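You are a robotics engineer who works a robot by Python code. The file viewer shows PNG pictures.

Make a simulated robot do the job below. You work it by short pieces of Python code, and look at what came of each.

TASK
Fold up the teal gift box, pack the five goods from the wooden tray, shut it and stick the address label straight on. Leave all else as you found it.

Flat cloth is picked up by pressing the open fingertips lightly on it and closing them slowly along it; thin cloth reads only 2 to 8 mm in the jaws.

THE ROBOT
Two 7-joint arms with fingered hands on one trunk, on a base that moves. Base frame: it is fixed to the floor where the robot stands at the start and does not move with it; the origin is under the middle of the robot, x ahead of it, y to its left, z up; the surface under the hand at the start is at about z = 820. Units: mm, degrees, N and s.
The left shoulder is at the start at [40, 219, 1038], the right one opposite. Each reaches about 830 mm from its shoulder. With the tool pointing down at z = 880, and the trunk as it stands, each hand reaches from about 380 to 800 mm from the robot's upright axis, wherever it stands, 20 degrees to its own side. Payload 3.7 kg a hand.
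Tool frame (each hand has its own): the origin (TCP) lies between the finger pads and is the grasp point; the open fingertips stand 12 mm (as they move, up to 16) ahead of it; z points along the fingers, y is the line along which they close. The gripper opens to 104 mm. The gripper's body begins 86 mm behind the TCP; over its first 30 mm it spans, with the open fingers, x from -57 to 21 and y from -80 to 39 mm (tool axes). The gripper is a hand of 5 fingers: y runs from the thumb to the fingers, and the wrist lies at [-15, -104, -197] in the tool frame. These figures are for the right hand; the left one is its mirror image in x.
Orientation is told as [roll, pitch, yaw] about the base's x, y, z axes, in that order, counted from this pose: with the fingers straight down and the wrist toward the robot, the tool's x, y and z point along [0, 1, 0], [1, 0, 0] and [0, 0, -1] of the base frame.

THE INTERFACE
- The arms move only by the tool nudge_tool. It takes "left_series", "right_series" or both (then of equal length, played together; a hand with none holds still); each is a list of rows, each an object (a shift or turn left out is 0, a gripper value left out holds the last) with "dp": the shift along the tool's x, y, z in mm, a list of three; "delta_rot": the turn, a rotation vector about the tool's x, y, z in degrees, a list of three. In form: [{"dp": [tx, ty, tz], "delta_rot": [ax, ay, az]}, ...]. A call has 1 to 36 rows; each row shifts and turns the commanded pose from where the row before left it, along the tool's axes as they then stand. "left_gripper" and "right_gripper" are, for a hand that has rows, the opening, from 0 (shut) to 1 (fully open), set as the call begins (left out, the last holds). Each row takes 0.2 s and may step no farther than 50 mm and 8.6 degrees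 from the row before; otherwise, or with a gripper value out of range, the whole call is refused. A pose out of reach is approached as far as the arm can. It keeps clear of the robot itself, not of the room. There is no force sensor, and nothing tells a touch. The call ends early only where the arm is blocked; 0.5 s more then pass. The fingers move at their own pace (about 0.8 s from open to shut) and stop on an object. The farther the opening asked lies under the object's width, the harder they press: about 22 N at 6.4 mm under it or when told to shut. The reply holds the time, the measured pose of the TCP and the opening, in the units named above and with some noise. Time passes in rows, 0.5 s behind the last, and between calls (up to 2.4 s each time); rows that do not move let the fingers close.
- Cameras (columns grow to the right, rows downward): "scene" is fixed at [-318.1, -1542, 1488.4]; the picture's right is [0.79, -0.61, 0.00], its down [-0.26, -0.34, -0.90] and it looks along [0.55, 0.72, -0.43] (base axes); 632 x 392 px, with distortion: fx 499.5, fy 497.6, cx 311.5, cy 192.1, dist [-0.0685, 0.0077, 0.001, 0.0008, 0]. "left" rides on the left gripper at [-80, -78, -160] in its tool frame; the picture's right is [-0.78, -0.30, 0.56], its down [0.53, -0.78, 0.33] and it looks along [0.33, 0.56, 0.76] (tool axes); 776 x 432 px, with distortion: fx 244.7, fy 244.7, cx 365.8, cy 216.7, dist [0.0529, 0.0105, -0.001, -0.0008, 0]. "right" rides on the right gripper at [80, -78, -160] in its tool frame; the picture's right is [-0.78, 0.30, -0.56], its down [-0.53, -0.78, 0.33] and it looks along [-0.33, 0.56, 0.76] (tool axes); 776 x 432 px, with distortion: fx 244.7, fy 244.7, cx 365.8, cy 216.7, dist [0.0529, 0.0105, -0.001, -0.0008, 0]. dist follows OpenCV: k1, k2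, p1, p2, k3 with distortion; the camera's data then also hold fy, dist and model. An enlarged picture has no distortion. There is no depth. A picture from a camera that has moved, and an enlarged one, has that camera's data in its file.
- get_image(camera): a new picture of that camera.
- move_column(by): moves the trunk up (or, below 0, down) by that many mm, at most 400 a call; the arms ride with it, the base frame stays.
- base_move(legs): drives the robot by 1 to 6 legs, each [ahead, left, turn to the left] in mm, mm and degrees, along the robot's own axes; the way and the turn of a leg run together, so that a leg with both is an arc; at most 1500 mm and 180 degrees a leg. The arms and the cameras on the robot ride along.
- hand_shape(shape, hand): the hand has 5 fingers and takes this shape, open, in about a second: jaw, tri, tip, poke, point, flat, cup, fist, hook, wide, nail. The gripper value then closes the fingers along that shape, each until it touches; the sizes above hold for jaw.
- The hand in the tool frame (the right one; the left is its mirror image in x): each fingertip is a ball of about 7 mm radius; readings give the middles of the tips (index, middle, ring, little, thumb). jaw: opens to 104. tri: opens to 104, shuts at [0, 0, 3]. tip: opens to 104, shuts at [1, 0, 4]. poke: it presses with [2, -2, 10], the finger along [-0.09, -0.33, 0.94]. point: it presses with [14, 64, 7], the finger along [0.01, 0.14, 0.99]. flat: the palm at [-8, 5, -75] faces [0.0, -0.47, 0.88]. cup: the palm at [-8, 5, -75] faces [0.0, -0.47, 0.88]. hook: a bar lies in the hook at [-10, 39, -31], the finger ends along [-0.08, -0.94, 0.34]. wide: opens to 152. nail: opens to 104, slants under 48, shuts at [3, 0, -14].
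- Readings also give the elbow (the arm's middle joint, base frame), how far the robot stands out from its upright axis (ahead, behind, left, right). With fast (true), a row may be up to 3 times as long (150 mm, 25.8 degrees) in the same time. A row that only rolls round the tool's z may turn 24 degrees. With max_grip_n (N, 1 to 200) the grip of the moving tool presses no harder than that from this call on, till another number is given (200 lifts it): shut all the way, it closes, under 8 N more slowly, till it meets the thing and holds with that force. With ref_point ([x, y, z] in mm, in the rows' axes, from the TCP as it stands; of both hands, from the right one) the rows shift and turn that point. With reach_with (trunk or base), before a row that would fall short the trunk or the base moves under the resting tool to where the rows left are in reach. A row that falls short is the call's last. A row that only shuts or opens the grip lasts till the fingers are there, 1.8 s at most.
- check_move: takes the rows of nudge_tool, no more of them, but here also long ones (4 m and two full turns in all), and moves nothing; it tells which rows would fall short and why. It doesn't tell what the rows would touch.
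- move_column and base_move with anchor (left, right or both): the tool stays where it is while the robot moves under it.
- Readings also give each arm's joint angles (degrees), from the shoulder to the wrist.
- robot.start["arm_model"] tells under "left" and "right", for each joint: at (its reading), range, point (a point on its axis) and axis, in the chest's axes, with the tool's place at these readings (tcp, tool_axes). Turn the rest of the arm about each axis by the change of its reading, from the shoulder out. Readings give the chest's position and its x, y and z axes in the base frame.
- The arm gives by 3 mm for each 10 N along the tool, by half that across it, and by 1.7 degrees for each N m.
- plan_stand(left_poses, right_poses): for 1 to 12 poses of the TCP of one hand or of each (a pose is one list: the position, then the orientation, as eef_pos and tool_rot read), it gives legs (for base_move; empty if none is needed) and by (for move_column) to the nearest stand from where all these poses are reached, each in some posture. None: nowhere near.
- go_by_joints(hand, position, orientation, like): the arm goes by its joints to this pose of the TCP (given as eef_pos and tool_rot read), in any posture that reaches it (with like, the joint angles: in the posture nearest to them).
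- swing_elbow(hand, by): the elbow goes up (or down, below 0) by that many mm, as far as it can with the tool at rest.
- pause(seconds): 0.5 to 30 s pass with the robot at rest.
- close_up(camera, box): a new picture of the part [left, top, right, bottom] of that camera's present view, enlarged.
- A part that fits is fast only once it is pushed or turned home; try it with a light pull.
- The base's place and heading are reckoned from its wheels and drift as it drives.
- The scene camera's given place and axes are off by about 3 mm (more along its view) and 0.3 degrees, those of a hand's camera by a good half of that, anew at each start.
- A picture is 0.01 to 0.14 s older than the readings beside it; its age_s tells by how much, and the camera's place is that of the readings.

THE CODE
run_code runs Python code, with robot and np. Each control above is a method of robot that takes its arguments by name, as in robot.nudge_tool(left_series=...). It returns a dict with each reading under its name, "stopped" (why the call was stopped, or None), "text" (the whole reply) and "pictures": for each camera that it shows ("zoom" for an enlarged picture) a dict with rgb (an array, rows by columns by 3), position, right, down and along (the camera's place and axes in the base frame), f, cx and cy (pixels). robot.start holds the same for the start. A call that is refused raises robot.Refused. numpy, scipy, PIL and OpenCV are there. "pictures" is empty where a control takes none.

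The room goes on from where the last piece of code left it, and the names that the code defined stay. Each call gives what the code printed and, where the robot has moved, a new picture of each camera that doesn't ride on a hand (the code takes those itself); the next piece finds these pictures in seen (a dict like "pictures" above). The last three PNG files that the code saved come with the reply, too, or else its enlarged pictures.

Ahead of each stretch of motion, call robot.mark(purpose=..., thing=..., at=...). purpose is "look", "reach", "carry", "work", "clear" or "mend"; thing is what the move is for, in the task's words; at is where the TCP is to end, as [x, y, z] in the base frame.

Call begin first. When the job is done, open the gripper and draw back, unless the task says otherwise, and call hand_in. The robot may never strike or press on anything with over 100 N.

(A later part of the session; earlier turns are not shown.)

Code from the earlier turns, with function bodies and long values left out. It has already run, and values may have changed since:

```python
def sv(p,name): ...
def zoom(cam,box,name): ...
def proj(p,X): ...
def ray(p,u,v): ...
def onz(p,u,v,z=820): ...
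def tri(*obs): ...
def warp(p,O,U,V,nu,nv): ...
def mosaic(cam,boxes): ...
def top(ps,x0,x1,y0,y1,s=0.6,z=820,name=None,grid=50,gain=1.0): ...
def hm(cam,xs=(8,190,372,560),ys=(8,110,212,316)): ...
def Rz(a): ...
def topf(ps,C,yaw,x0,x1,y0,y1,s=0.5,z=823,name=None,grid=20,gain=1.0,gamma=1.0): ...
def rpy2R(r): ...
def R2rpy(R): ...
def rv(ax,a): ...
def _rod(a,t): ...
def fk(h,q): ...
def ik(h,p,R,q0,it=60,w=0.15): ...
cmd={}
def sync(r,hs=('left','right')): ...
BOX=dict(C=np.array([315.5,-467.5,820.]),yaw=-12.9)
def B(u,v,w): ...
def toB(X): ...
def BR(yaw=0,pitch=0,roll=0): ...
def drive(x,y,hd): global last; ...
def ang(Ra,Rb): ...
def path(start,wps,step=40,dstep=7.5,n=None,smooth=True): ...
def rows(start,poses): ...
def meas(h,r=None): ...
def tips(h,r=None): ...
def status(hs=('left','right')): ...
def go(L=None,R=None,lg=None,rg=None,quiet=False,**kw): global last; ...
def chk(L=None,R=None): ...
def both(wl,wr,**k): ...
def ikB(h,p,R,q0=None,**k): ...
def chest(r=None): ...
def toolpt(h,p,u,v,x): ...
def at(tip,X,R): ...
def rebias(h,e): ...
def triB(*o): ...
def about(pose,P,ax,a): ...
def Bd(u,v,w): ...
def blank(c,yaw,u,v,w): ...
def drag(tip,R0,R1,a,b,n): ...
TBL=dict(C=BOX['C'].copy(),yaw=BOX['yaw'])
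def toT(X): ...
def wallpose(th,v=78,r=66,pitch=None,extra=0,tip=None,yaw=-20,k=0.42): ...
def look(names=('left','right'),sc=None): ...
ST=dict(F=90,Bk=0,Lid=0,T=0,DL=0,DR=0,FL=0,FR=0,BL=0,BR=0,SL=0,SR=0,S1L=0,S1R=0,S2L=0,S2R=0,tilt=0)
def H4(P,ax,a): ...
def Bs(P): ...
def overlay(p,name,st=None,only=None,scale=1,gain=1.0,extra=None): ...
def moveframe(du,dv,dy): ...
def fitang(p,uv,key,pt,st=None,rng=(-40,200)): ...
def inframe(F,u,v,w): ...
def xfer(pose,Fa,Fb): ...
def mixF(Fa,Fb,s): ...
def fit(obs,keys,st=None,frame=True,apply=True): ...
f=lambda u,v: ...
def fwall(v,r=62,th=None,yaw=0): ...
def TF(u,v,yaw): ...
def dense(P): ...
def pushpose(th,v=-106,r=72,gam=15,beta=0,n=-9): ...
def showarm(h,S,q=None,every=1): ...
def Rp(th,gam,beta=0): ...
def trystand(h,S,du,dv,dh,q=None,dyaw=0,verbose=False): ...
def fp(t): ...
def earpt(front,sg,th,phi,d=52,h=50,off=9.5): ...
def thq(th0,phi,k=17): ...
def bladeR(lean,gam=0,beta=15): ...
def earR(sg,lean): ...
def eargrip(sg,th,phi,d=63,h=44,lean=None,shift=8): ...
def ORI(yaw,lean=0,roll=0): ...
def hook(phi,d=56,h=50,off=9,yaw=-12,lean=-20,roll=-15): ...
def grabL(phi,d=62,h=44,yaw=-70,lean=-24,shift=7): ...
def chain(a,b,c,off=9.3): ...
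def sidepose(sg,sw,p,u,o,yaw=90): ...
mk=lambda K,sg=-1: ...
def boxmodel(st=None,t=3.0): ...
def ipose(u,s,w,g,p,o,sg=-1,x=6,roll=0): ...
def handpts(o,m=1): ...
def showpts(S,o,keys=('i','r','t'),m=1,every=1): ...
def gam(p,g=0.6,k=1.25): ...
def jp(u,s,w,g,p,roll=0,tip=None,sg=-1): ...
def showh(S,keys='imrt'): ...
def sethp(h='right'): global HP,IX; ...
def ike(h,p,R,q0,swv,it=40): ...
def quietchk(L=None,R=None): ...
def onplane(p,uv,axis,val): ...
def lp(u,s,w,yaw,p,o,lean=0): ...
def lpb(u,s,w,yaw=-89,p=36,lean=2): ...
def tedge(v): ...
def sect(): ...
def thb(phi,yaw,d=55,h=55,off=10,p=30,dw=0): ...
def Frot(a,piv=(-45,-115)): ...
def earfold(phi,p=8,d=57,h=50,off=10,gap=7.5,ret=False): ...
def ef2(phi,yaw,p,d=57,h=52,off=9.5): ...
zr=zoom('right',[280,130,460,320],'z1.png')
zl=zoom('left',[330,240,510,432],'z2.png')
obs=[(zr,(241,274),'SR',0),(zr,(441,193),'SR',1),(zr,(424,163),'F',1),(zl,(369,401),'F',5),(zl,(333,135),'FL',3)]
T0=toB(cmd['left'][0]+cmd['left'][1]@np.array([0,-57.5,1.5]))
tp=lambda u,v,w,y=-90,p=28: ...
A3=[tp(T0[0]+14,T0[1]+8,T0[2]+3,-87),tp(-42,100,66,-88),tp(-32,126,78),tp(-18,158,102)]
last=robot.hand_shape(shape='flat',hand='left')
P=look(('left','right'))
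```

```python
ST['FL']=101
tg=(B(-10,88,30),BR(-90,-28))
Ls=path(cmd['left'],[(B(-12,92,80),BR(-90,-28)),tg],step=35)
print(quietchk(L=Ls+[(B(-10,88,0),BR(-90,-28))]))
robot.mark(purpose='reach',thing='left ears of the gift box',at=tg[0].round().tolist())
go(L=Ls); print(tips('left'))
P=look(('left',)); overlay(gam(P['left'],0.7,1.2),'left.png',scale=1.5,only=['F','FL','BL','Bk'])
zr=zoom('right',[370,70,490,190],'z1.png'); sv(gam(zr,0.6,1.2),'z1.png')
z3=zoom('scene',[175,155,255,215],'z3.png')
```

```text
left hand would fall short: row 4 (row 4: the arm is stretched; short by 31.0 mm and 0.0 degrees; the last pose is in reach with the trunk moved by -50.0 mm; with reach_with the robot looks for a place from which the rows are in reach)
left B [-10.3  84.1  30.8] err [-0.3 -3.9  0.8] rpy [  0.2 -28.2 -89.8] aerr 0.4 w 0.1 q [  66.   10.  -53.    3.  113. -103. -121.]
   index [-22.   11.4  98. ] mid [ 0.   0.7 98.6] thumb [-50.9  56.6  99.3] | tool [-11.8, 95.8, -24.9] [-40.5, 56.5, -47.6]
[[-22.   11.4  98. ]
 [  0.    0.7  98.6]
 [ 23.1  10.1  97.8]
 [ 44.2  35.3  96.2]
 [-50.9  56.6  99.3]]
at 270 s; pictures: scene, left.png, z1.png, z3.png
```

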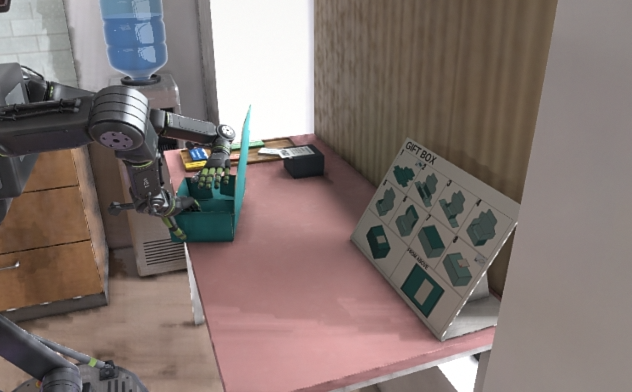

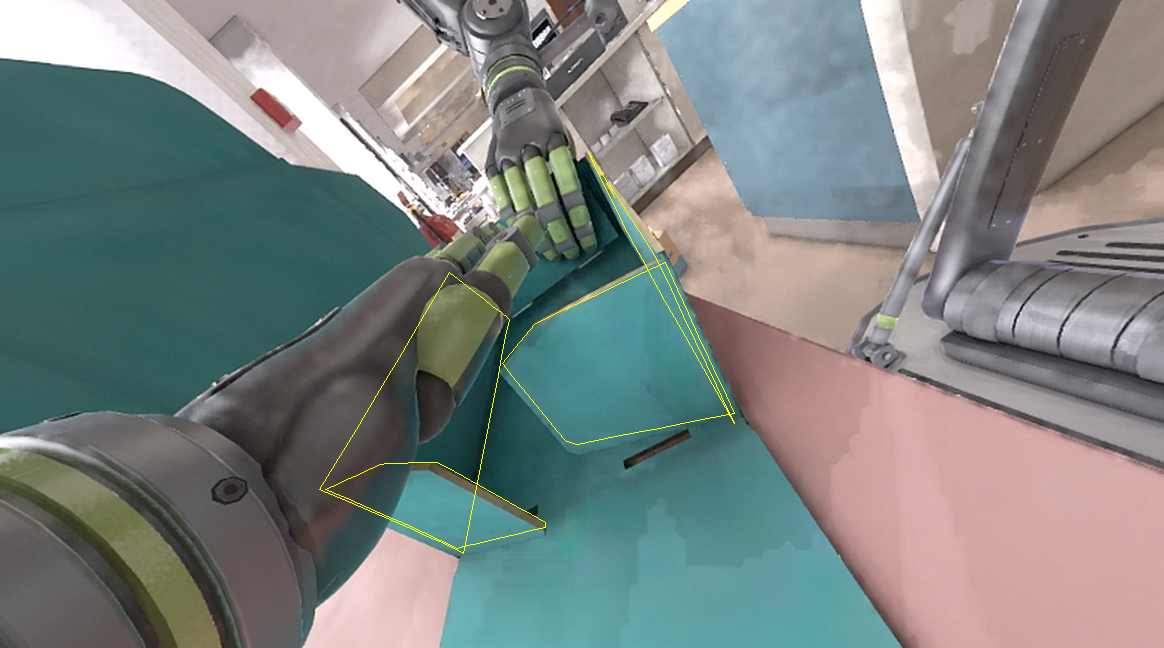

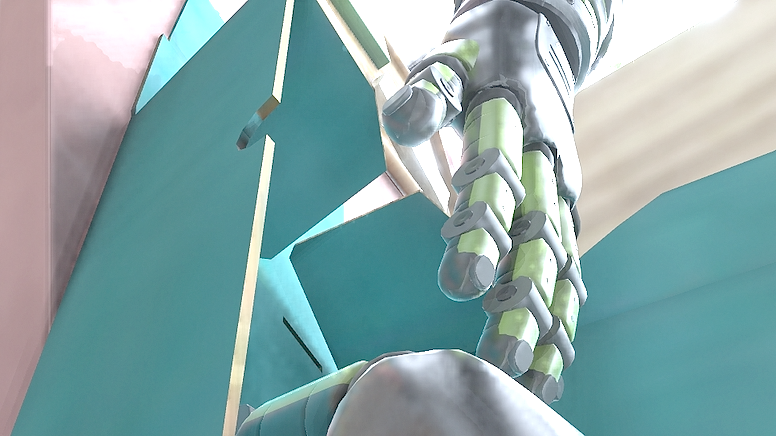

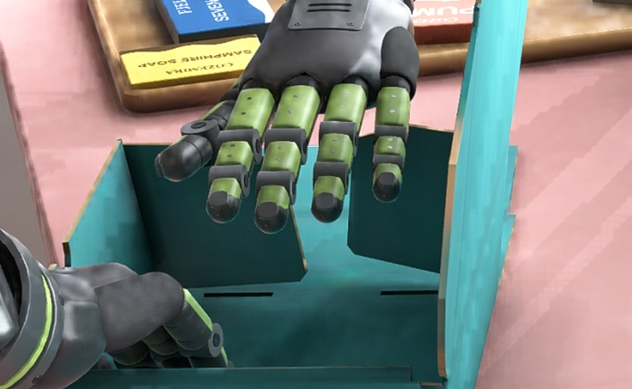

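```python
PALM=np.array([10,5,-75.])
def palm(u,v,w,yaw=-76,p=28,rl=5):
    R=BR(yaw,-p); fwd=Bd(np.cos(np.radians(yaw)),np.sin(np.radians(yaw)),0)
    return at(PALM,B(u,v,w),rv(fwd,-rl)@R)
print(toB(cmd['left'][0]+cmd['left'][1]@PALM))
t=palm(-1,121,86); print(toB(t[0]+t[1]@np.array([[-40,56,-47],[53,72,-33.]]).T.T[0]),toB(t[0]+t[1]@np.array([53,72,-33.])))
Ls=[palm(-1,120,97,-83,rl=2),palm(-1,121,92),palm(-1,121,86)]
print(quietchk(L=Ls+[palm(-1,121,75),palm(-1,121,60)]))
```

```text
[ -0.  118.8  98.6]
[-35.3  52.5  89.6] [59.2 54.7 76.6]
every row is in reach
at 270 s; pictures: scene
```

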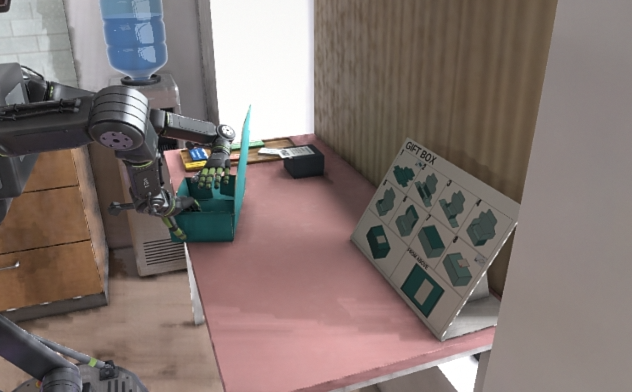

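```python
robot.mark(purpose='work',thing='left ears of the gift box',at=palm(-1,121,84)[0].round().tolist())
go(L=[palm(-1,120,96,-83,rl=2),palm(-1,121,90),palm(-1,121,84)]); status(('right',))
P=look(('left',)); overlay(gam(P['left'],0.7,1.2),'left.png',scale=1.5,only=['F','FL','BL','Bk'])
zr=zoom('right',[340,70,500,250],'z1.png'); sv(gam(zr,0.6,1.2),'z1.png')
z3=zoom('scene',[165,155,265,245],'z3.png')
```

```text
left B [-8.  84.8 18.6] err [ 1.1 -2.5  2. ] rpy [ -5.5 -28.  -73.1] aerr 0.3 w 0.1 q [ 52.  24. -44.  38. 113. -87. -96.]
   index [ 4.1 12.7 86.5] mid [28.   7.7 85.2] thumb [-34.9  48.5  90.3] | tool [-11.8, 95.8, -24.9] [-41.0, 57.4, -47.0]
right B [ -44.7 -119.1   25.1] err [3.6 0.8 1.3] rpy [-14.3 -10.3  90. ] aerr 0.6 w 37.0 q [ 102.   24. -146.  114.  156.   25.  -73.]
   index [-49.8 -87.6  25.6] mid [-33.6 -88.3  30.1] thumb [ -45.5 -132.1   20.8] | tool [6.3, 31.1, 3.7] [1.3, -13.5, 1.6]
at 271 s; pictures: scene, left.png, z1.png, z3.png
```

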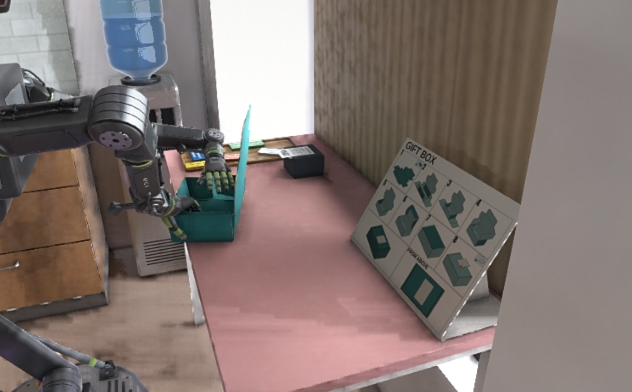

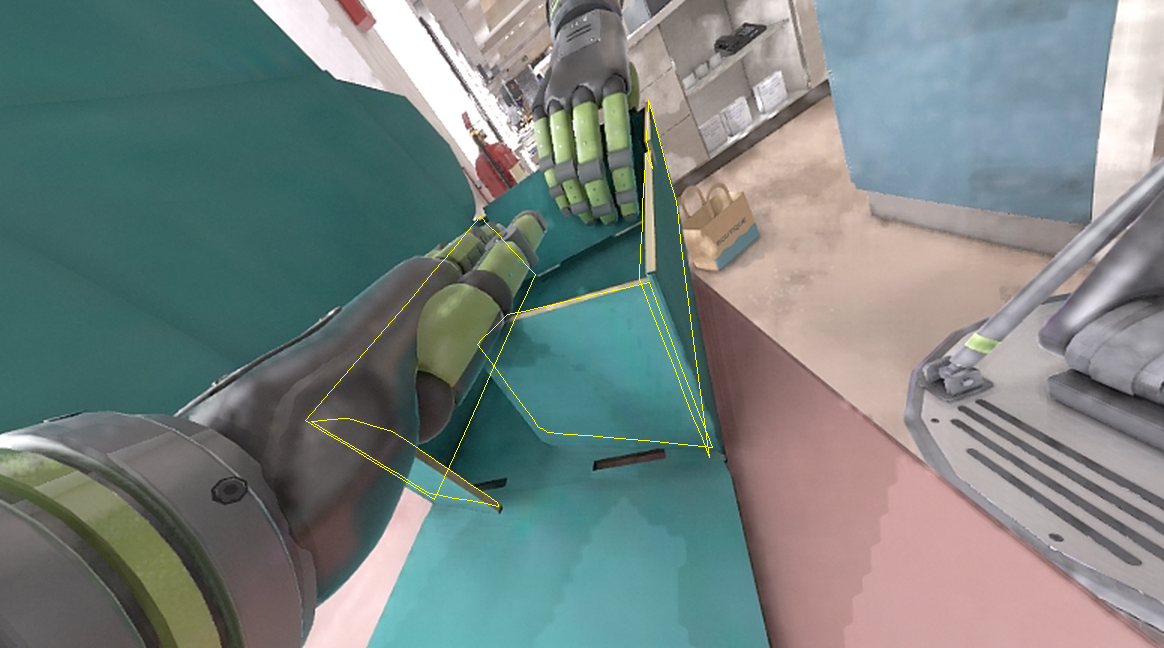

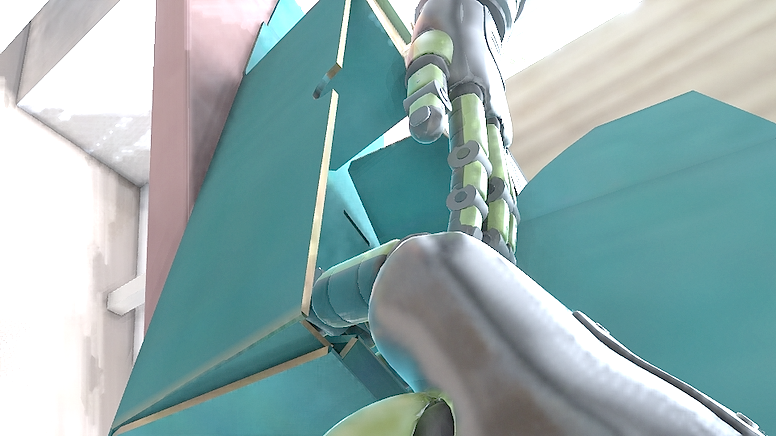

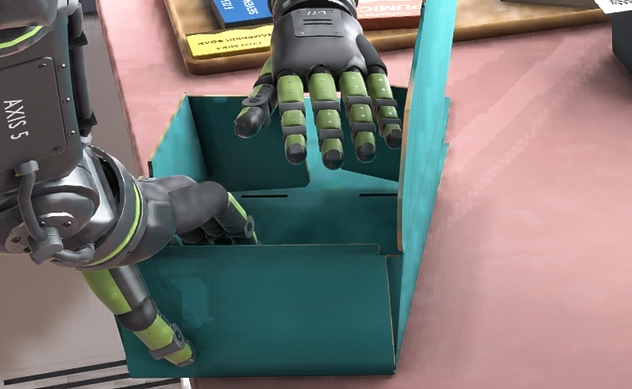

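```python
go(L=[palm(-1,121,79),palm(-1,121,74)]); status(('right',))
def wl():
    global P,zr,z3
    P=look(('left',)); overlay(gam(P['left'],0.7,1.2),'left.png',scale=1.5,only=['F','FL','BL','Bk'])
    zr=zoom('right',[340,70,500,250],'z1.png'); sv(gam(zr,0.6,1.2),'z1.png')
    z3=zoom('scene',[165,155,265,245],'z3.png')
wl()
```

```text
left B [-5.  84.3 15.3] err [ 4.  -2.9  8.7] rpy [ -5.7 -27.5 -72.9] aerr 0.5 w 0.1 q [ 53.  22. -45.  35. 113. -87. -97.]
   index [ 7.5 11.8 82.6] mid [31.5  6.8 81.1] thumb [-29.2  48.5  86.3] | tool [-11.8, 95.8, -24.9] [-38.5, 56.9, -46.8]
right B [ -44.8 -120.4   24.4] err [ 3.4 -0.5  0.6] rpy [-14.3 -10.3  90. ] aerr 0.6 w 36.3 q [ 102.   24. -146.  113.  156.   25.  -73.]
   index [-50.  -88.9  24.9] mid [-33.8 -89.6  29.4] thumb [ -44.4 -132.4   21.9] | tool [6.3, 31.1, 3.7] [-0.4, -12.3, 0.4]
at 272 s; pictures: scene, left.png, z1.png, z3.png
```

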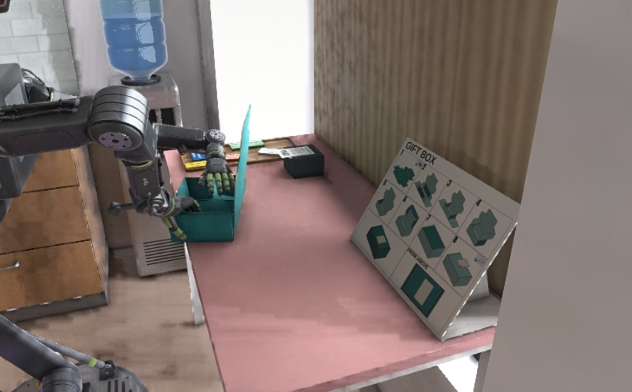

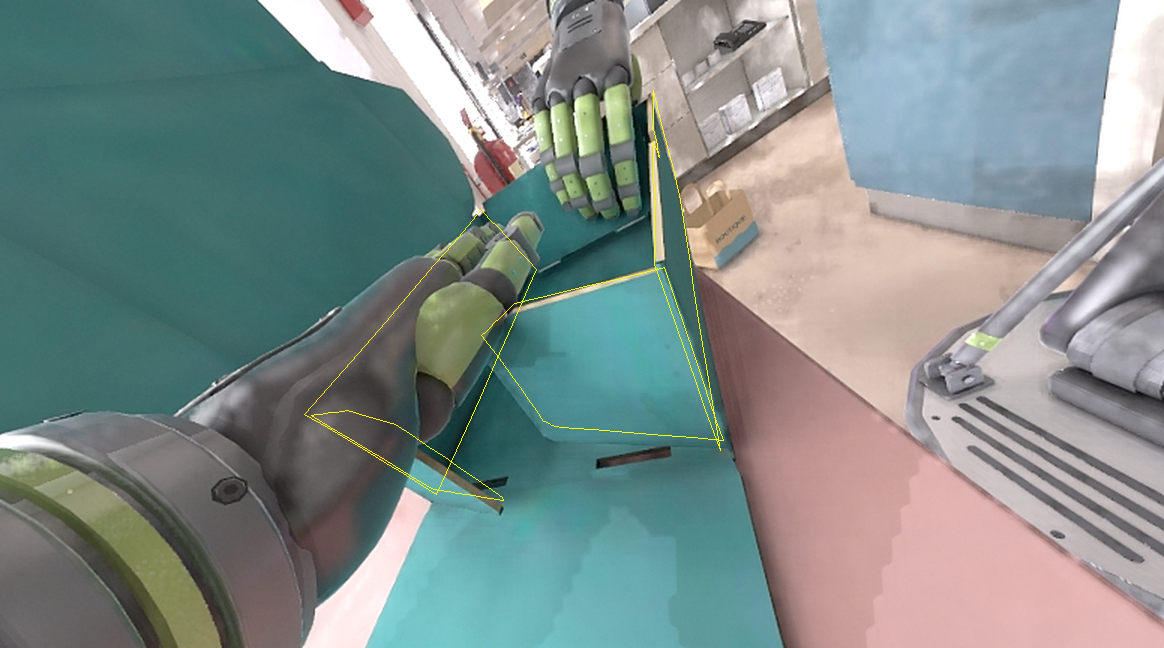

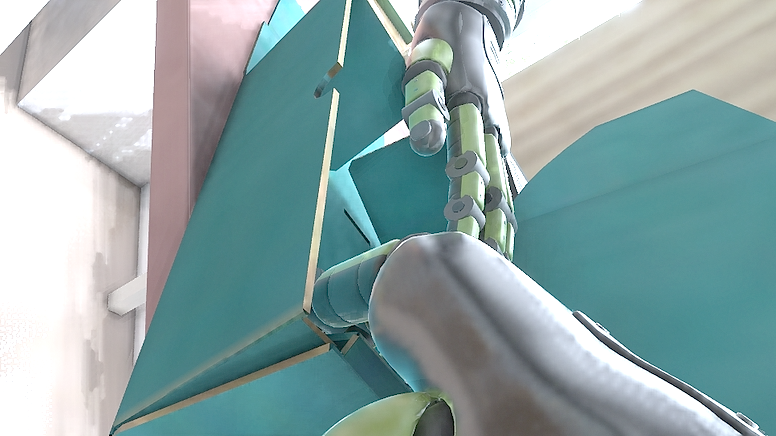

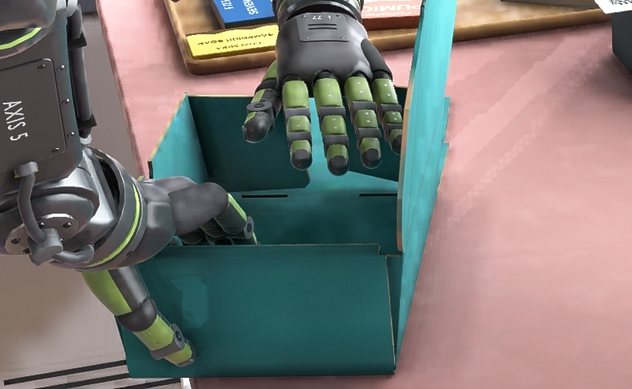

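```python
pre=(B(-32,118,128),BR(2,-8))
Ls=path(cmd['left'],[palm(-8,122,112),(B(-45,105,95),BR(-40,-20)),pre],step=45,dstep=8)
print(len(Ls),quietchk(L=Ls+[(B(-25,118,60),BR(2,-8))]))
HPf={'m':np.array([11,108,-12.]),'l':np.array([58,78,-30.]),'t':np.array([-45,58,-45.])}
for p_,R_ in Ls: print([toB(p_+R_@v).round().tolist() for v in HPf.values()])
```

```text
11 every row is in reach
[[22.0, 6.0, 107.0], [58.0, 52.0, 105.0], [-47.0, 49.0, 118.0]]
[[25.0, 13.0, 120.0], [55.0, 64.0, 120.0], [-49.0, 47.0, 132.0]]
[[27.0, 23.0, 129.0], [50.0, 77.0, 131.0], [-50.0, 46.0, 142.0]]
[[30.0, 34.0, 135.0], [45.0, 91.0, 139.0], [-50.0, 46.0, 149.0]]
[[34.0, 46.0, 140.0], [42.0, 103.0, 146.0], [-47.0, 46.0, 154.0]]
[[41.0, 56.0, 145.0], [41.0, 115.0, 152.0], [-39.0, 46.0, 160.0]]
[[49.0, 69.0, 149.0], [41.0, 127.0, 157.0], [-28.0, 48.0, 167.0]]
[[56.0, 83.0, 151.0], [41.0, 139.0, 160.0], [-17.0, 52.0, 172.0]]
[[62.0, 99.0, 154.0], [41.0, 152.0, 164.0], [-5.0, 58.0, 176.0]]
[[68.0, 115.0, 155.0], [40.0, 166.0, 167.0], [8.0, 65.0, 179.0]]
[[73.0, 133.0, 155.0], [39.0, 179.0, 169.0], [21.0, 75.0, 181.0]]
at 272 s; pictures: scene
```

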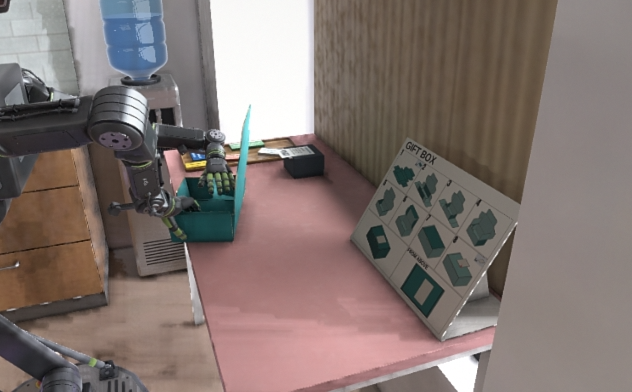

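```python
robot.mark(purpose='reach',thing='front wall and left back ear of the gift box',at=pre[0].round().tolist())
go(L=Ls,quiet=True)
last=robot.hand_shape(shape='wide',hand='left'); status(); print(np.array(last['left_fingertips']))
P=look(('left',)); overlay(gam(P['left'],0.7,1.2),'left.png',scale=1.5,only=['F','FL','BL','Bk','slotL1','slotL-1','SL'])
z3=zoom('scene',[155,140,265,245],'z3.png')
```

```text
left B [-33.5 115.1 129. ] err [-1.5 -2.9  1. ] rpy [-0.3 -8.   2.1] aerr 0.3 w 127.5 q [ 44.  48. -47. 115.  39. -69.  37.]
   index [ 47.3 113.  154.5] mid [ 47.9 128.7 154. ] thumb [-107.   100.7  126. ] | tool [-5.1, 83.4, -14.0] [-11.8, -73.7, -7.3]
right B [ -44.7 -120.1   25.8] err [ 3.6 -0.2  2. ] rpy [-14.3 -10.1  90.2] aerr 0.4 w 35.9 q [ 102.   24. -146.  113.  156.   25.  -73.]
   index [-49.9 -90.   25.9] mid [-33.3 -90.5  30.5] thumb [ -44.1 -132.2   23.4] | tool [6.3, 29.7, 3.8] [-0.4, -12.3, 0.4]
[[ -5.1  83.4 -14. ]
 [ 10.6  84.5 -13.4]
 [ 27.6  84.  -16.5]
 [ 46.7  77.5 -38.1]
 [-11.8 -73.7  -7.3]]
at 276 s; pictures: scene, left.png, z3.png
```

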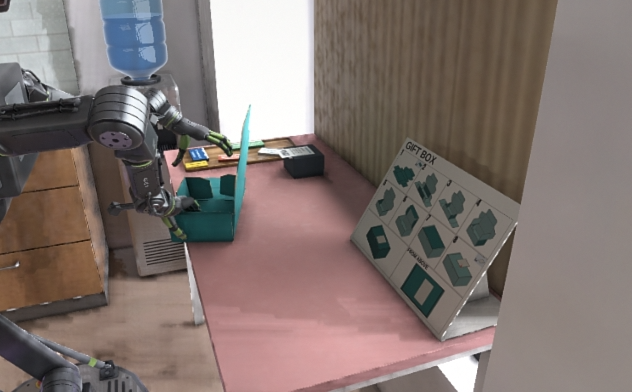

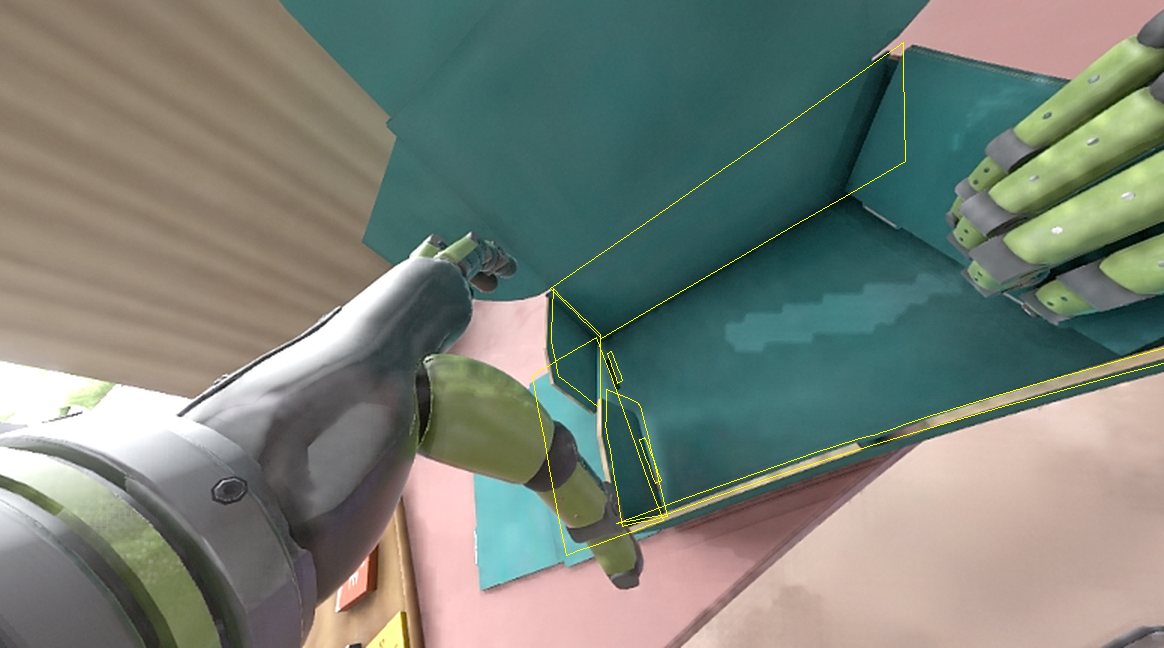

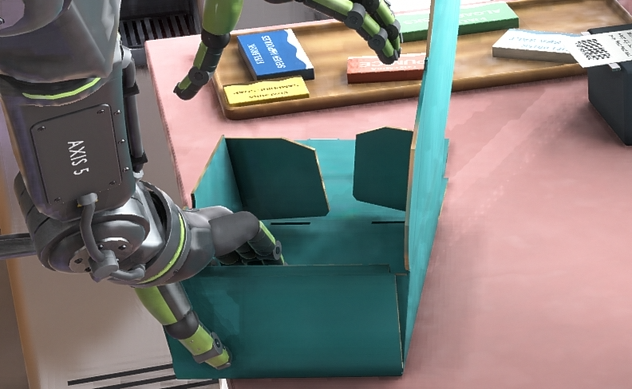

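```python
last=robot.pause(seconds=0.5); print(np.array(last['left_fingertips'])); status(('left',))
zl=zoom('left',[330,180,470,370],'z1.png'); sv(gam(zl,0.6,1.2),'z1.png'); overlay(gam(zl,0.6,1.2),'z2.png',only=['F','FL','BL','Bk','slotL1','slotL-1'])
```

```text
[[ -5.6  81.9 -14.2]
 [ 10.7  83.3 -12. ]
 [ 27.6  84.  -16.5]
 [ 46.3  77.5 -37.2]
 [ -0.3 -84.  -14.7]]
left B [-33.5 115.1 129. ] err [-1.5 -2.9  1. ] rpy [-0.3 -8.   2.1] aerr 0.3 w 151.9 q [ 44.  48. -47. 115.  39. -69.  37.]
   index [ 45.8 112.4 154.5] mid [ 46.9 128.8 152.4] thumb [-118.7  111.8  131.9] | tool [-5.6, 81.9, -14.2] [-0.3, -84.0, -14.7]
at 276 s; pictures: scene, z1.png, z2.png
```

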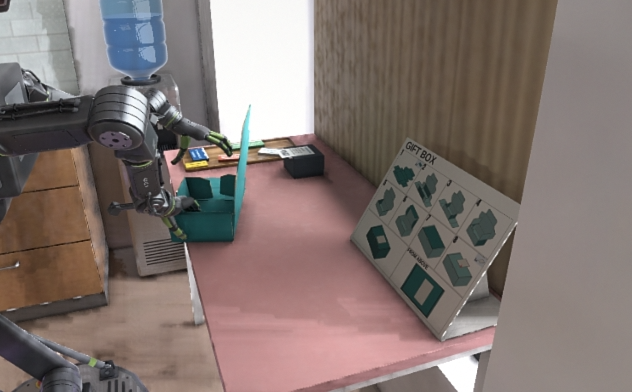

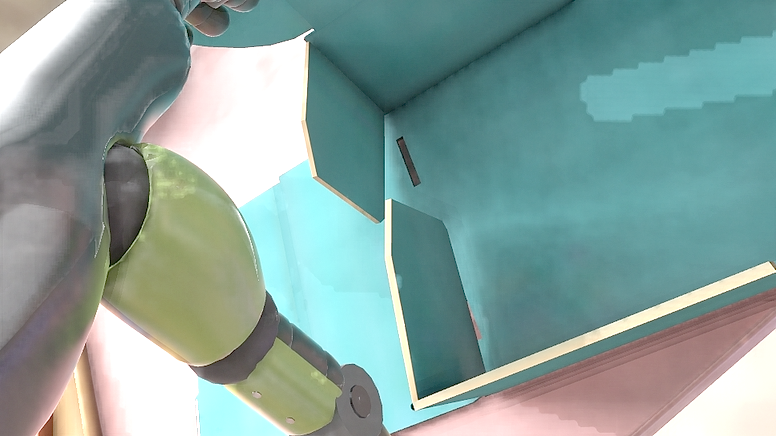

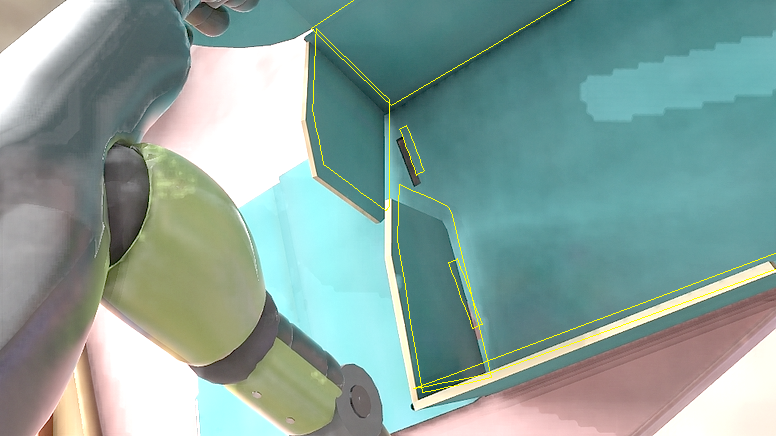

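```python
obs=[(zl,(409,161),'slotL1',None),(zl,(307,122),'BL',4),(zl,(317,177),'BL',3),(zl,(416,400),'F',5),(zl,(770,262),'F',4),(zl,(392,257),'FL',4),(zl,(392,200),'FL',3),(zl,(309,42),'BL',5)]
fit(obs,['F','Bk','BL','FL'])
overlay(gam(zl,0.6,1.2),'z2.png',only=['F','FL','BL','Bk','slotL1','slotL-1'])
M=boxmodel(); print(M['BL'].round(1)); print(M['F'][5],M['FL'][4]); status()
```

```text
frame [-3.1  3.4  1.5] {'F': np.float64(82.9), 'Bk': np.float64(81.9), 'BL': np.float64(75.4), 'FL': np.float64(98.6)} res mm [-0.4  0.7 -0.4  0.2  0.4  0.1 -0.5  1.3  0.5 -0.4 -0.1 -1.4 -0.3 -0.2  0.5 -0.6]
[[ 79.2 121.    5.5]
 [ 10.7 139.1  15.3]
 [  7.4 140.1  19.8]
 [ 15.2 140.1  74.2]
 [ 39.8 134.1  82.8]
 [ 89.7 121.   79.3]]
[-87.5 122.5  82.1] [-37.9 113.3  82.2]
left B [-27.4 112.5 129. ] err [-1.6 -2.9  1. ] rpy [-0.3 -8.   0.5] aerr 0.3 w 151.9 q [ 44.  48. -47. 115.  39. -69.  37.]
   index [ 51.8 107.7 154.5] mid [ 53.3 124.  152.4] thumb [-112.6  111.5  131.9] | tool [-5.6, 81.9, -14.2] [-0.3, -84.0, -14.7]
right B [ -44.8 -122.4   25.8] err [ 3.6 -0.3  2. ] rpy [-14.3 -10.1  88.6] aerr 0.4 w 36.1 q [ 101.   24. -146.  113.  156.   25.  -73.]
   index [-49.3 -92.1  25.9] mid [-32.7 -93.   30.5] thumb [ -44.6 -134.4   23.4] | tool [6.3, 29.7, 3.8] [-0.4, -12.3, 0.4]
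at 276 s; pictures: z2.png
```

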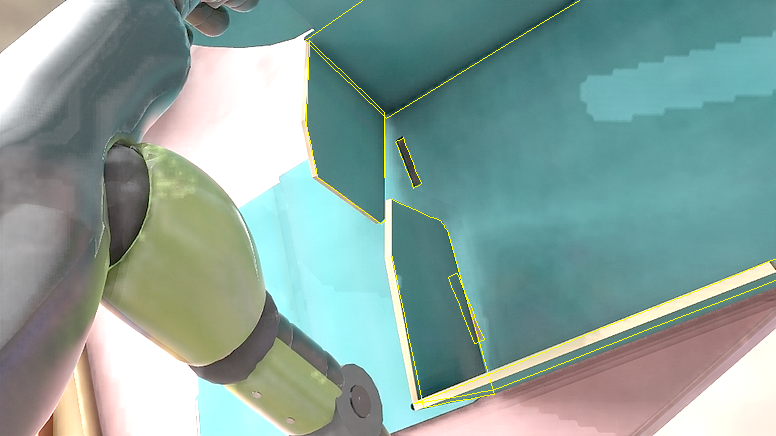

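```python
MW=np.array([10.7,83.3,-12.]); bL=np.array([-1.3,-2.5,1.0])
def wpose(u,v,w,yaw=4.5,p=8): return at(MW,B(*(np.array([u,v,w])-bL)),BR(yaw,-p))
Ls=path(cmd['left'],[wpose(55,131.5,115),wpose(55,131.5,93)],step=25)
robot.mark(purpose='reach',thing='front wall and left back ear of the gift box',at=Ls[-1][0].round().tolist())
go(L=Ls)
zl=zoom('left',[290,130,480,410],'z1.png'); sv(gam(zl,0.6,1.2),'z1.png')
z3=zoom('scene',[165,160,255,215],'z3.png')
zr=zoom('right',[370,30,500,170],'z2.png'); sv(gam(zr,0.6,1.2),'z2.png')
```

```text
left B [-24.7 113.9  70.6] err [-1.3 -3.1  2.1] rpy [-0.5 -7.7  4.8] aerr 0.6 w 151.9 q [ 38.  46. -49. 111.  30. -64.  42.]
   index [ 54.7 115.1  95.7] mid [ 55.  131.5  93.6] thumb [-109.6  106.5   73.9] | tool [-5.6, 81.9, -14.2] [-0.3, -84.0, -14.7]
at 277 s; pictures: scene, z1.png, z3.png, z2.png
```

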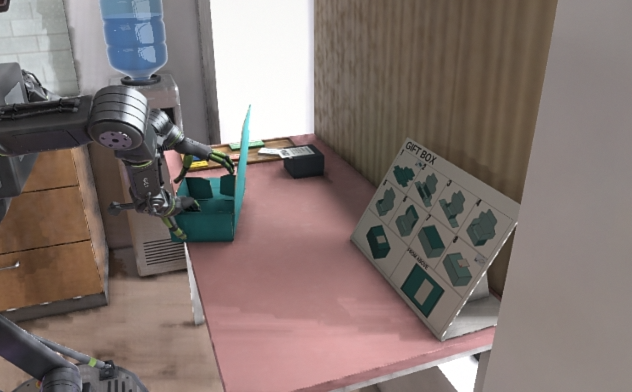

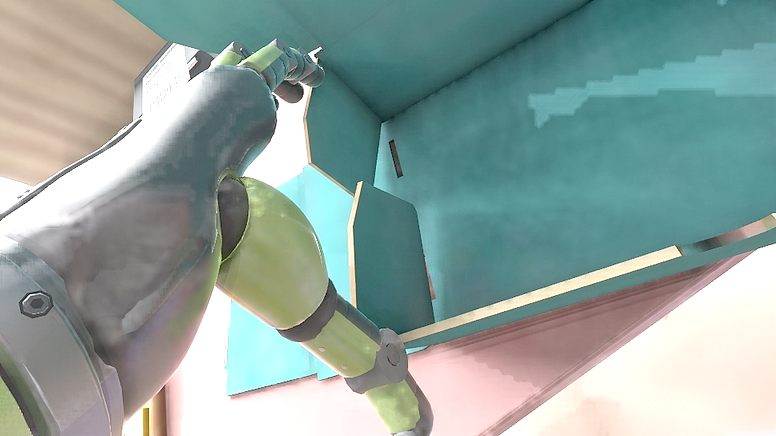

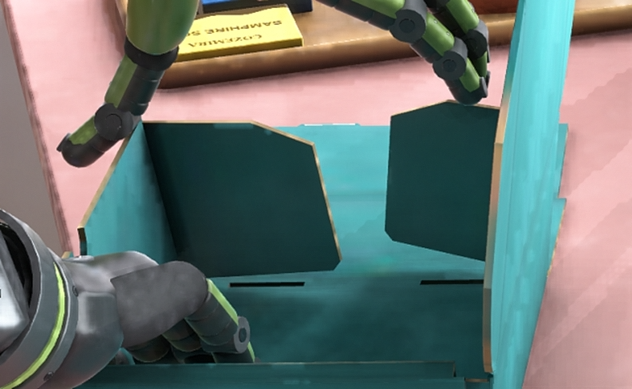

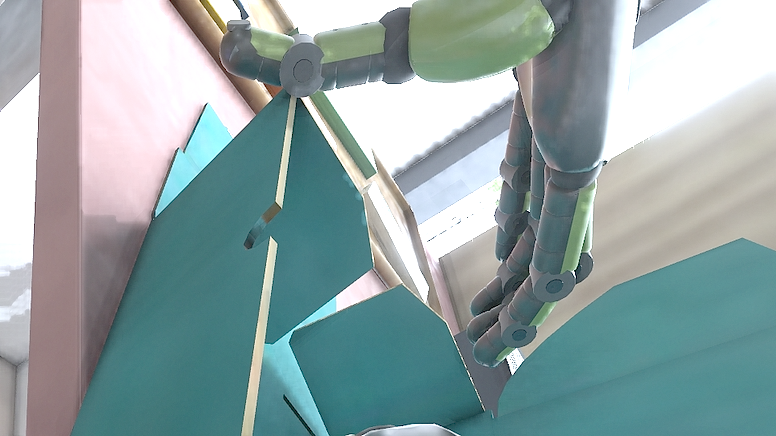

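```python
robot.mark(purpose='work',thing='front and back walls of the gift box',at=wpose(53,132,84)[0].round().tolist())
go(L=[wpose(53.5,132,88),wpose(53,132,84)]); print(np.array(last['left_fingertips']))
go(R=[cmd['right']]*2,max_grip_n=3); print(np.array(last['right_fingertips']))
def wl2():
    global zl,z3,zr
    zl=zoom('left',[290,130,480,410],'z1.png'); sv(gam(zl,0.6,1.2),'z1.png')
    z3=zoom('scene',[160,160,260,245],'z3.png')
    zr=zoom('right',[340,30,500,260],'z2.png'); sv(gam(zr,0.6,1.2),'z2.png')
wl2()
```

```text
left B [-26.9 114.3  61.9] err [-1.5 -3.2  2.4] rpy [-0.5 -7.8  4.8] aerr 0.6 w 151.9 q [ 36.  46. -49. 111.  29. -63.  42.]
   index [ 52.4 115.5  87.1] mid [ 53.9 132.5  88.1] thumb [-112.4  106.6   65.1] | tool [-5.6, 81.9, -14.2] [-0.6, -84.6, -14.8]
[[ -5.6  81.9 -14.2]
 [ 11.2  84.9 -14.9]
 [ 27.6  84.  -16.5]
 [ 46.3  77.5 -37.2]
 [ -0.6 -84.6 -14.8]]
right B [ -44.1 -121.    26.5] err [4.3 1.1 2.7] rpy [-14.4 -10.   88.6] aerr 0.4 w 37.4 q [ 101.   24. -146.  113.  156.   25.  -73.]
   index [-48.6 -89.8  26. ] mid [-32.4 -90.7  30.5] thumb [ -44.7 -134.9   22.8] | tool [6.6, 30.5, 4.4] [0.6, -14.3, 1.1]
[[  6.6  30.5   4.4]
 [-10.3  30.8   4.1]
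 [-27.9  30.1   0.1]
 [-42.9  36.5 -12.3]
 [  0.6 -14.3   1.1]]
at 279 s; pictures: scene, z1.png, z3.png, z2.png
```

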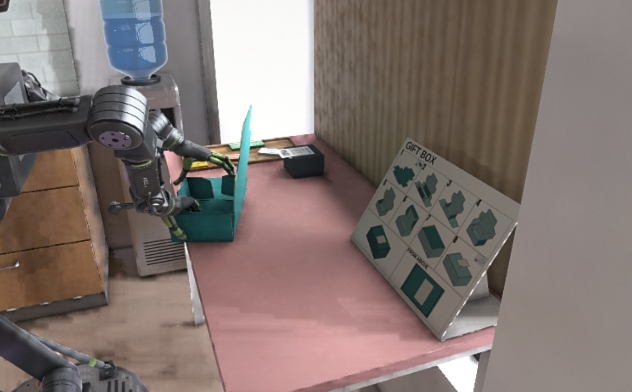

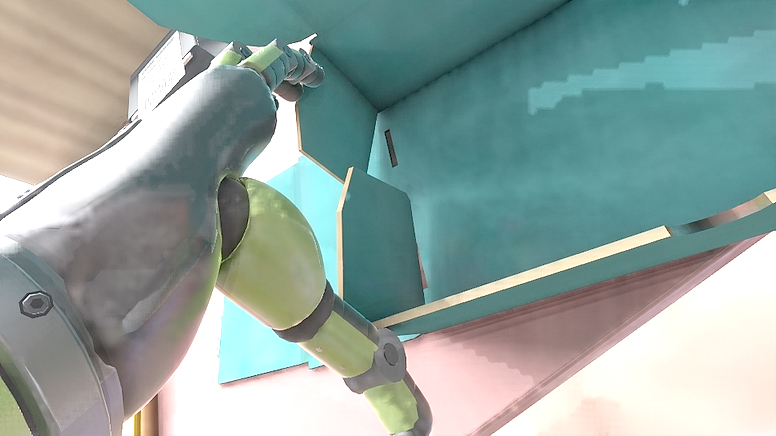

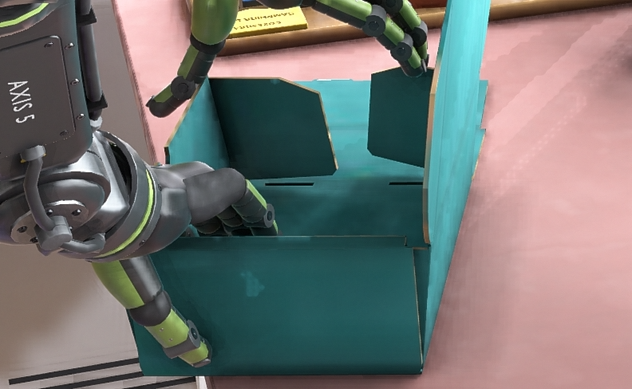

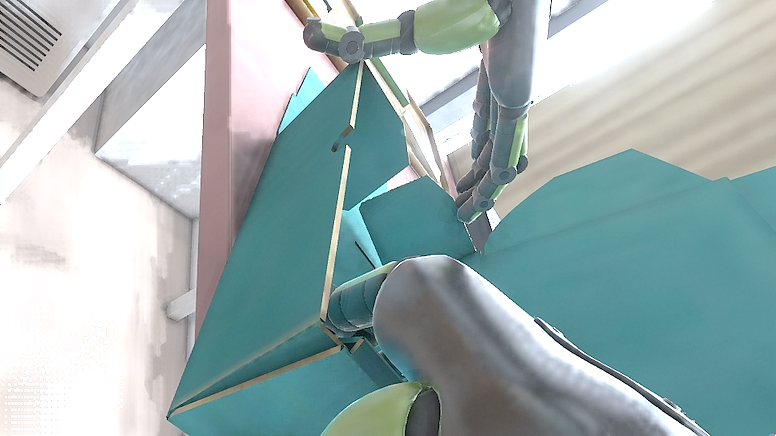

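```python
go(L=[cmd['left']]*5,lg=0.76,max_grip_n=14); print(np.array(last['left_fingertips'])); status(('right',))
wl2()
```

```text
left B [-25.5 114.5  65.9] err [-0.1 -3.   6.4] rpy [-0.4 -9.9  4.4] aerr 1.9 w 136.5 q [ 36.  46. -49. 112.  27. -62.  42.]
   index [ 38.7 113.7  77.6] mid [ 51.6 131.2  87. ] thumb [-111.   107.    66.4] | tool [-5.8, 65.0, -0.5] [-1.0, -84.4, -15.2]
[[ -5.8  65.   -0.5]
 [ 10.6  80.6  -7.4]
 [ 28.   65.4  -2.9]
 [ 43.4  60.3 -20.4]
 [ -1.  -84.4 -15.2]]
right B [ -44.3 -120.7   26. ] err [4.1 1.4 2.2] rpy [-14.5 -10.2  88.6] aerr 0.6 w 38.5 q [ 101.   24. -146.  113.  156.   25.  -73.]
   index [-48.9 -89.5  25.6] mid [-32.3 -90.5  31.1] thumb [ -44.8 -137.3   21.2] | tool [6.6, 30.5, 4.4] [0.5, -17.2, 1.7]
at 281 s; pictures: scene, z1.png, z3.png, z2.png
```

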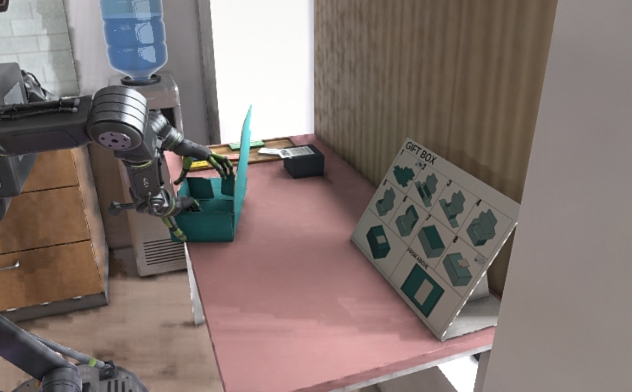

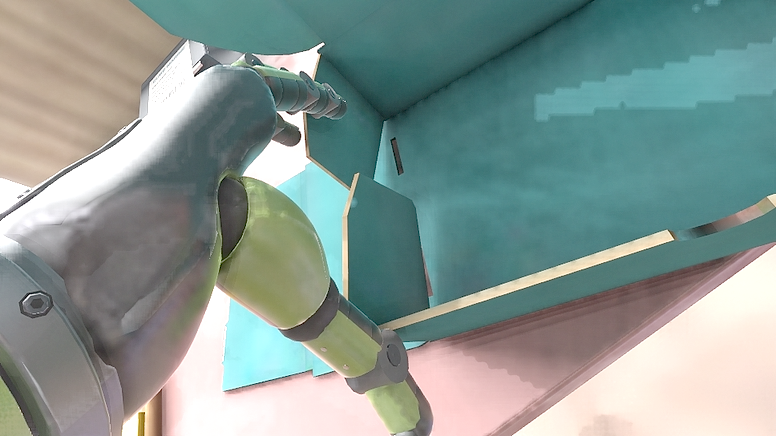

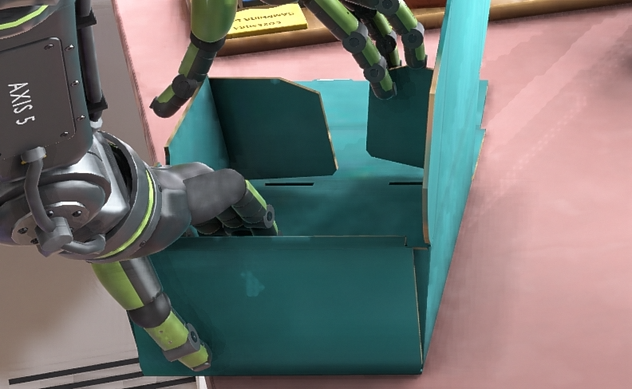

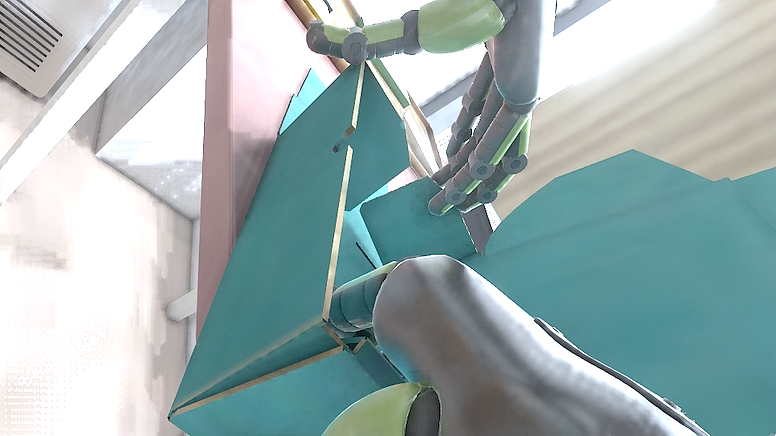

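```python
p0,R0=cmd['left']
go(L=[(p0+Bd(-3*i,0,-1.2*i),R0) for i in (1,2,3,4)]); print(np.array(last['left_fingertips'])); status(('right',))
wl2()
```

```text
left B [-35.6 114.2  60.3] err [ 1.9 -3.3  5.6] rpy [-0.2 -9.8  4.7] aerr 1.8 w 136.5 q [ 35.  48. -50. 114.  26. -62.  45.]
   index [ 22.4 112.8  68.5] mid [ 41.2 131.6  81.8] thumb [-111.7  108.5   57.4] | tool [-6.1, 58.2, 1.8] [0.6, -75.7, -10.1]
[[ -6.1  58.2   1.8]
 [ 11.   80.5  -8. ]
 [ 28.   65.4  -2.9]
 [ 42.9  58.9 -20.6]
 [  0.6 -75.7 -10.1]]
right B [ -45.8 -120.9   23.8] err [2.6 1.2 0. ] rpy [-14.1 -10.2  88.6] aerr 0.3 w 38.4 q [ 101.   24. -146.  113.  156.   25.  -73.]
   index [-50.4 -89.7  23.4] mid [-33.5 -91.9  28.6] thumb [ -46.3 -137.5   19. ] | tool [6.6, 30.5, 4.4] [0.5, -17.2, 1.7]
at 286 s; pictures: scene, z1.png, z3.png, z2.png
```

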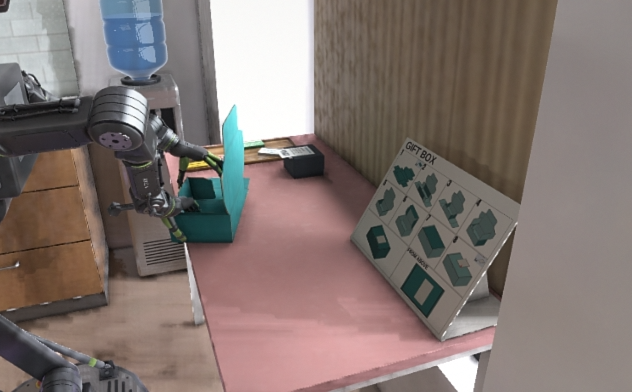

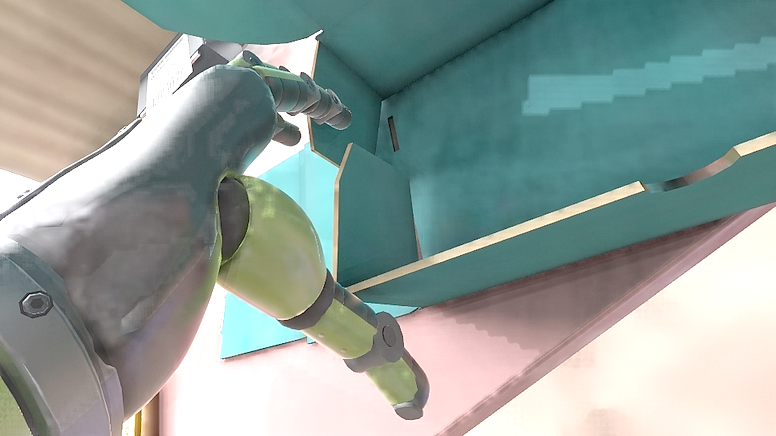

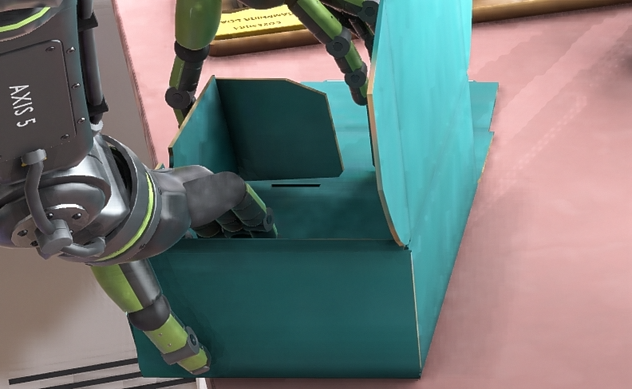

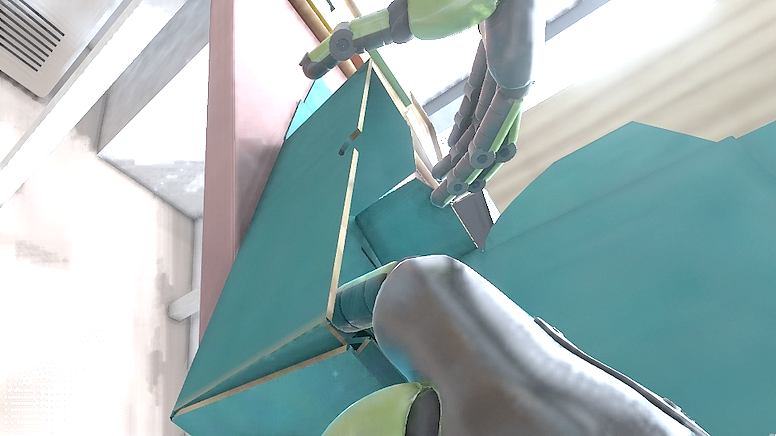

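```python
z9=sect()
z8=zoom('right',[280,170,420,300],'z2.png'); sv(gam(z8,0.6,1.2),'z2.png')
z4=zoom('scene',[212,200,242,245],'z3.png'); sv(gam(z4,0.7,1.2),'z3.png')
```

```text
at 287 s; pictures: z1.png, z2.png, z3.png
```

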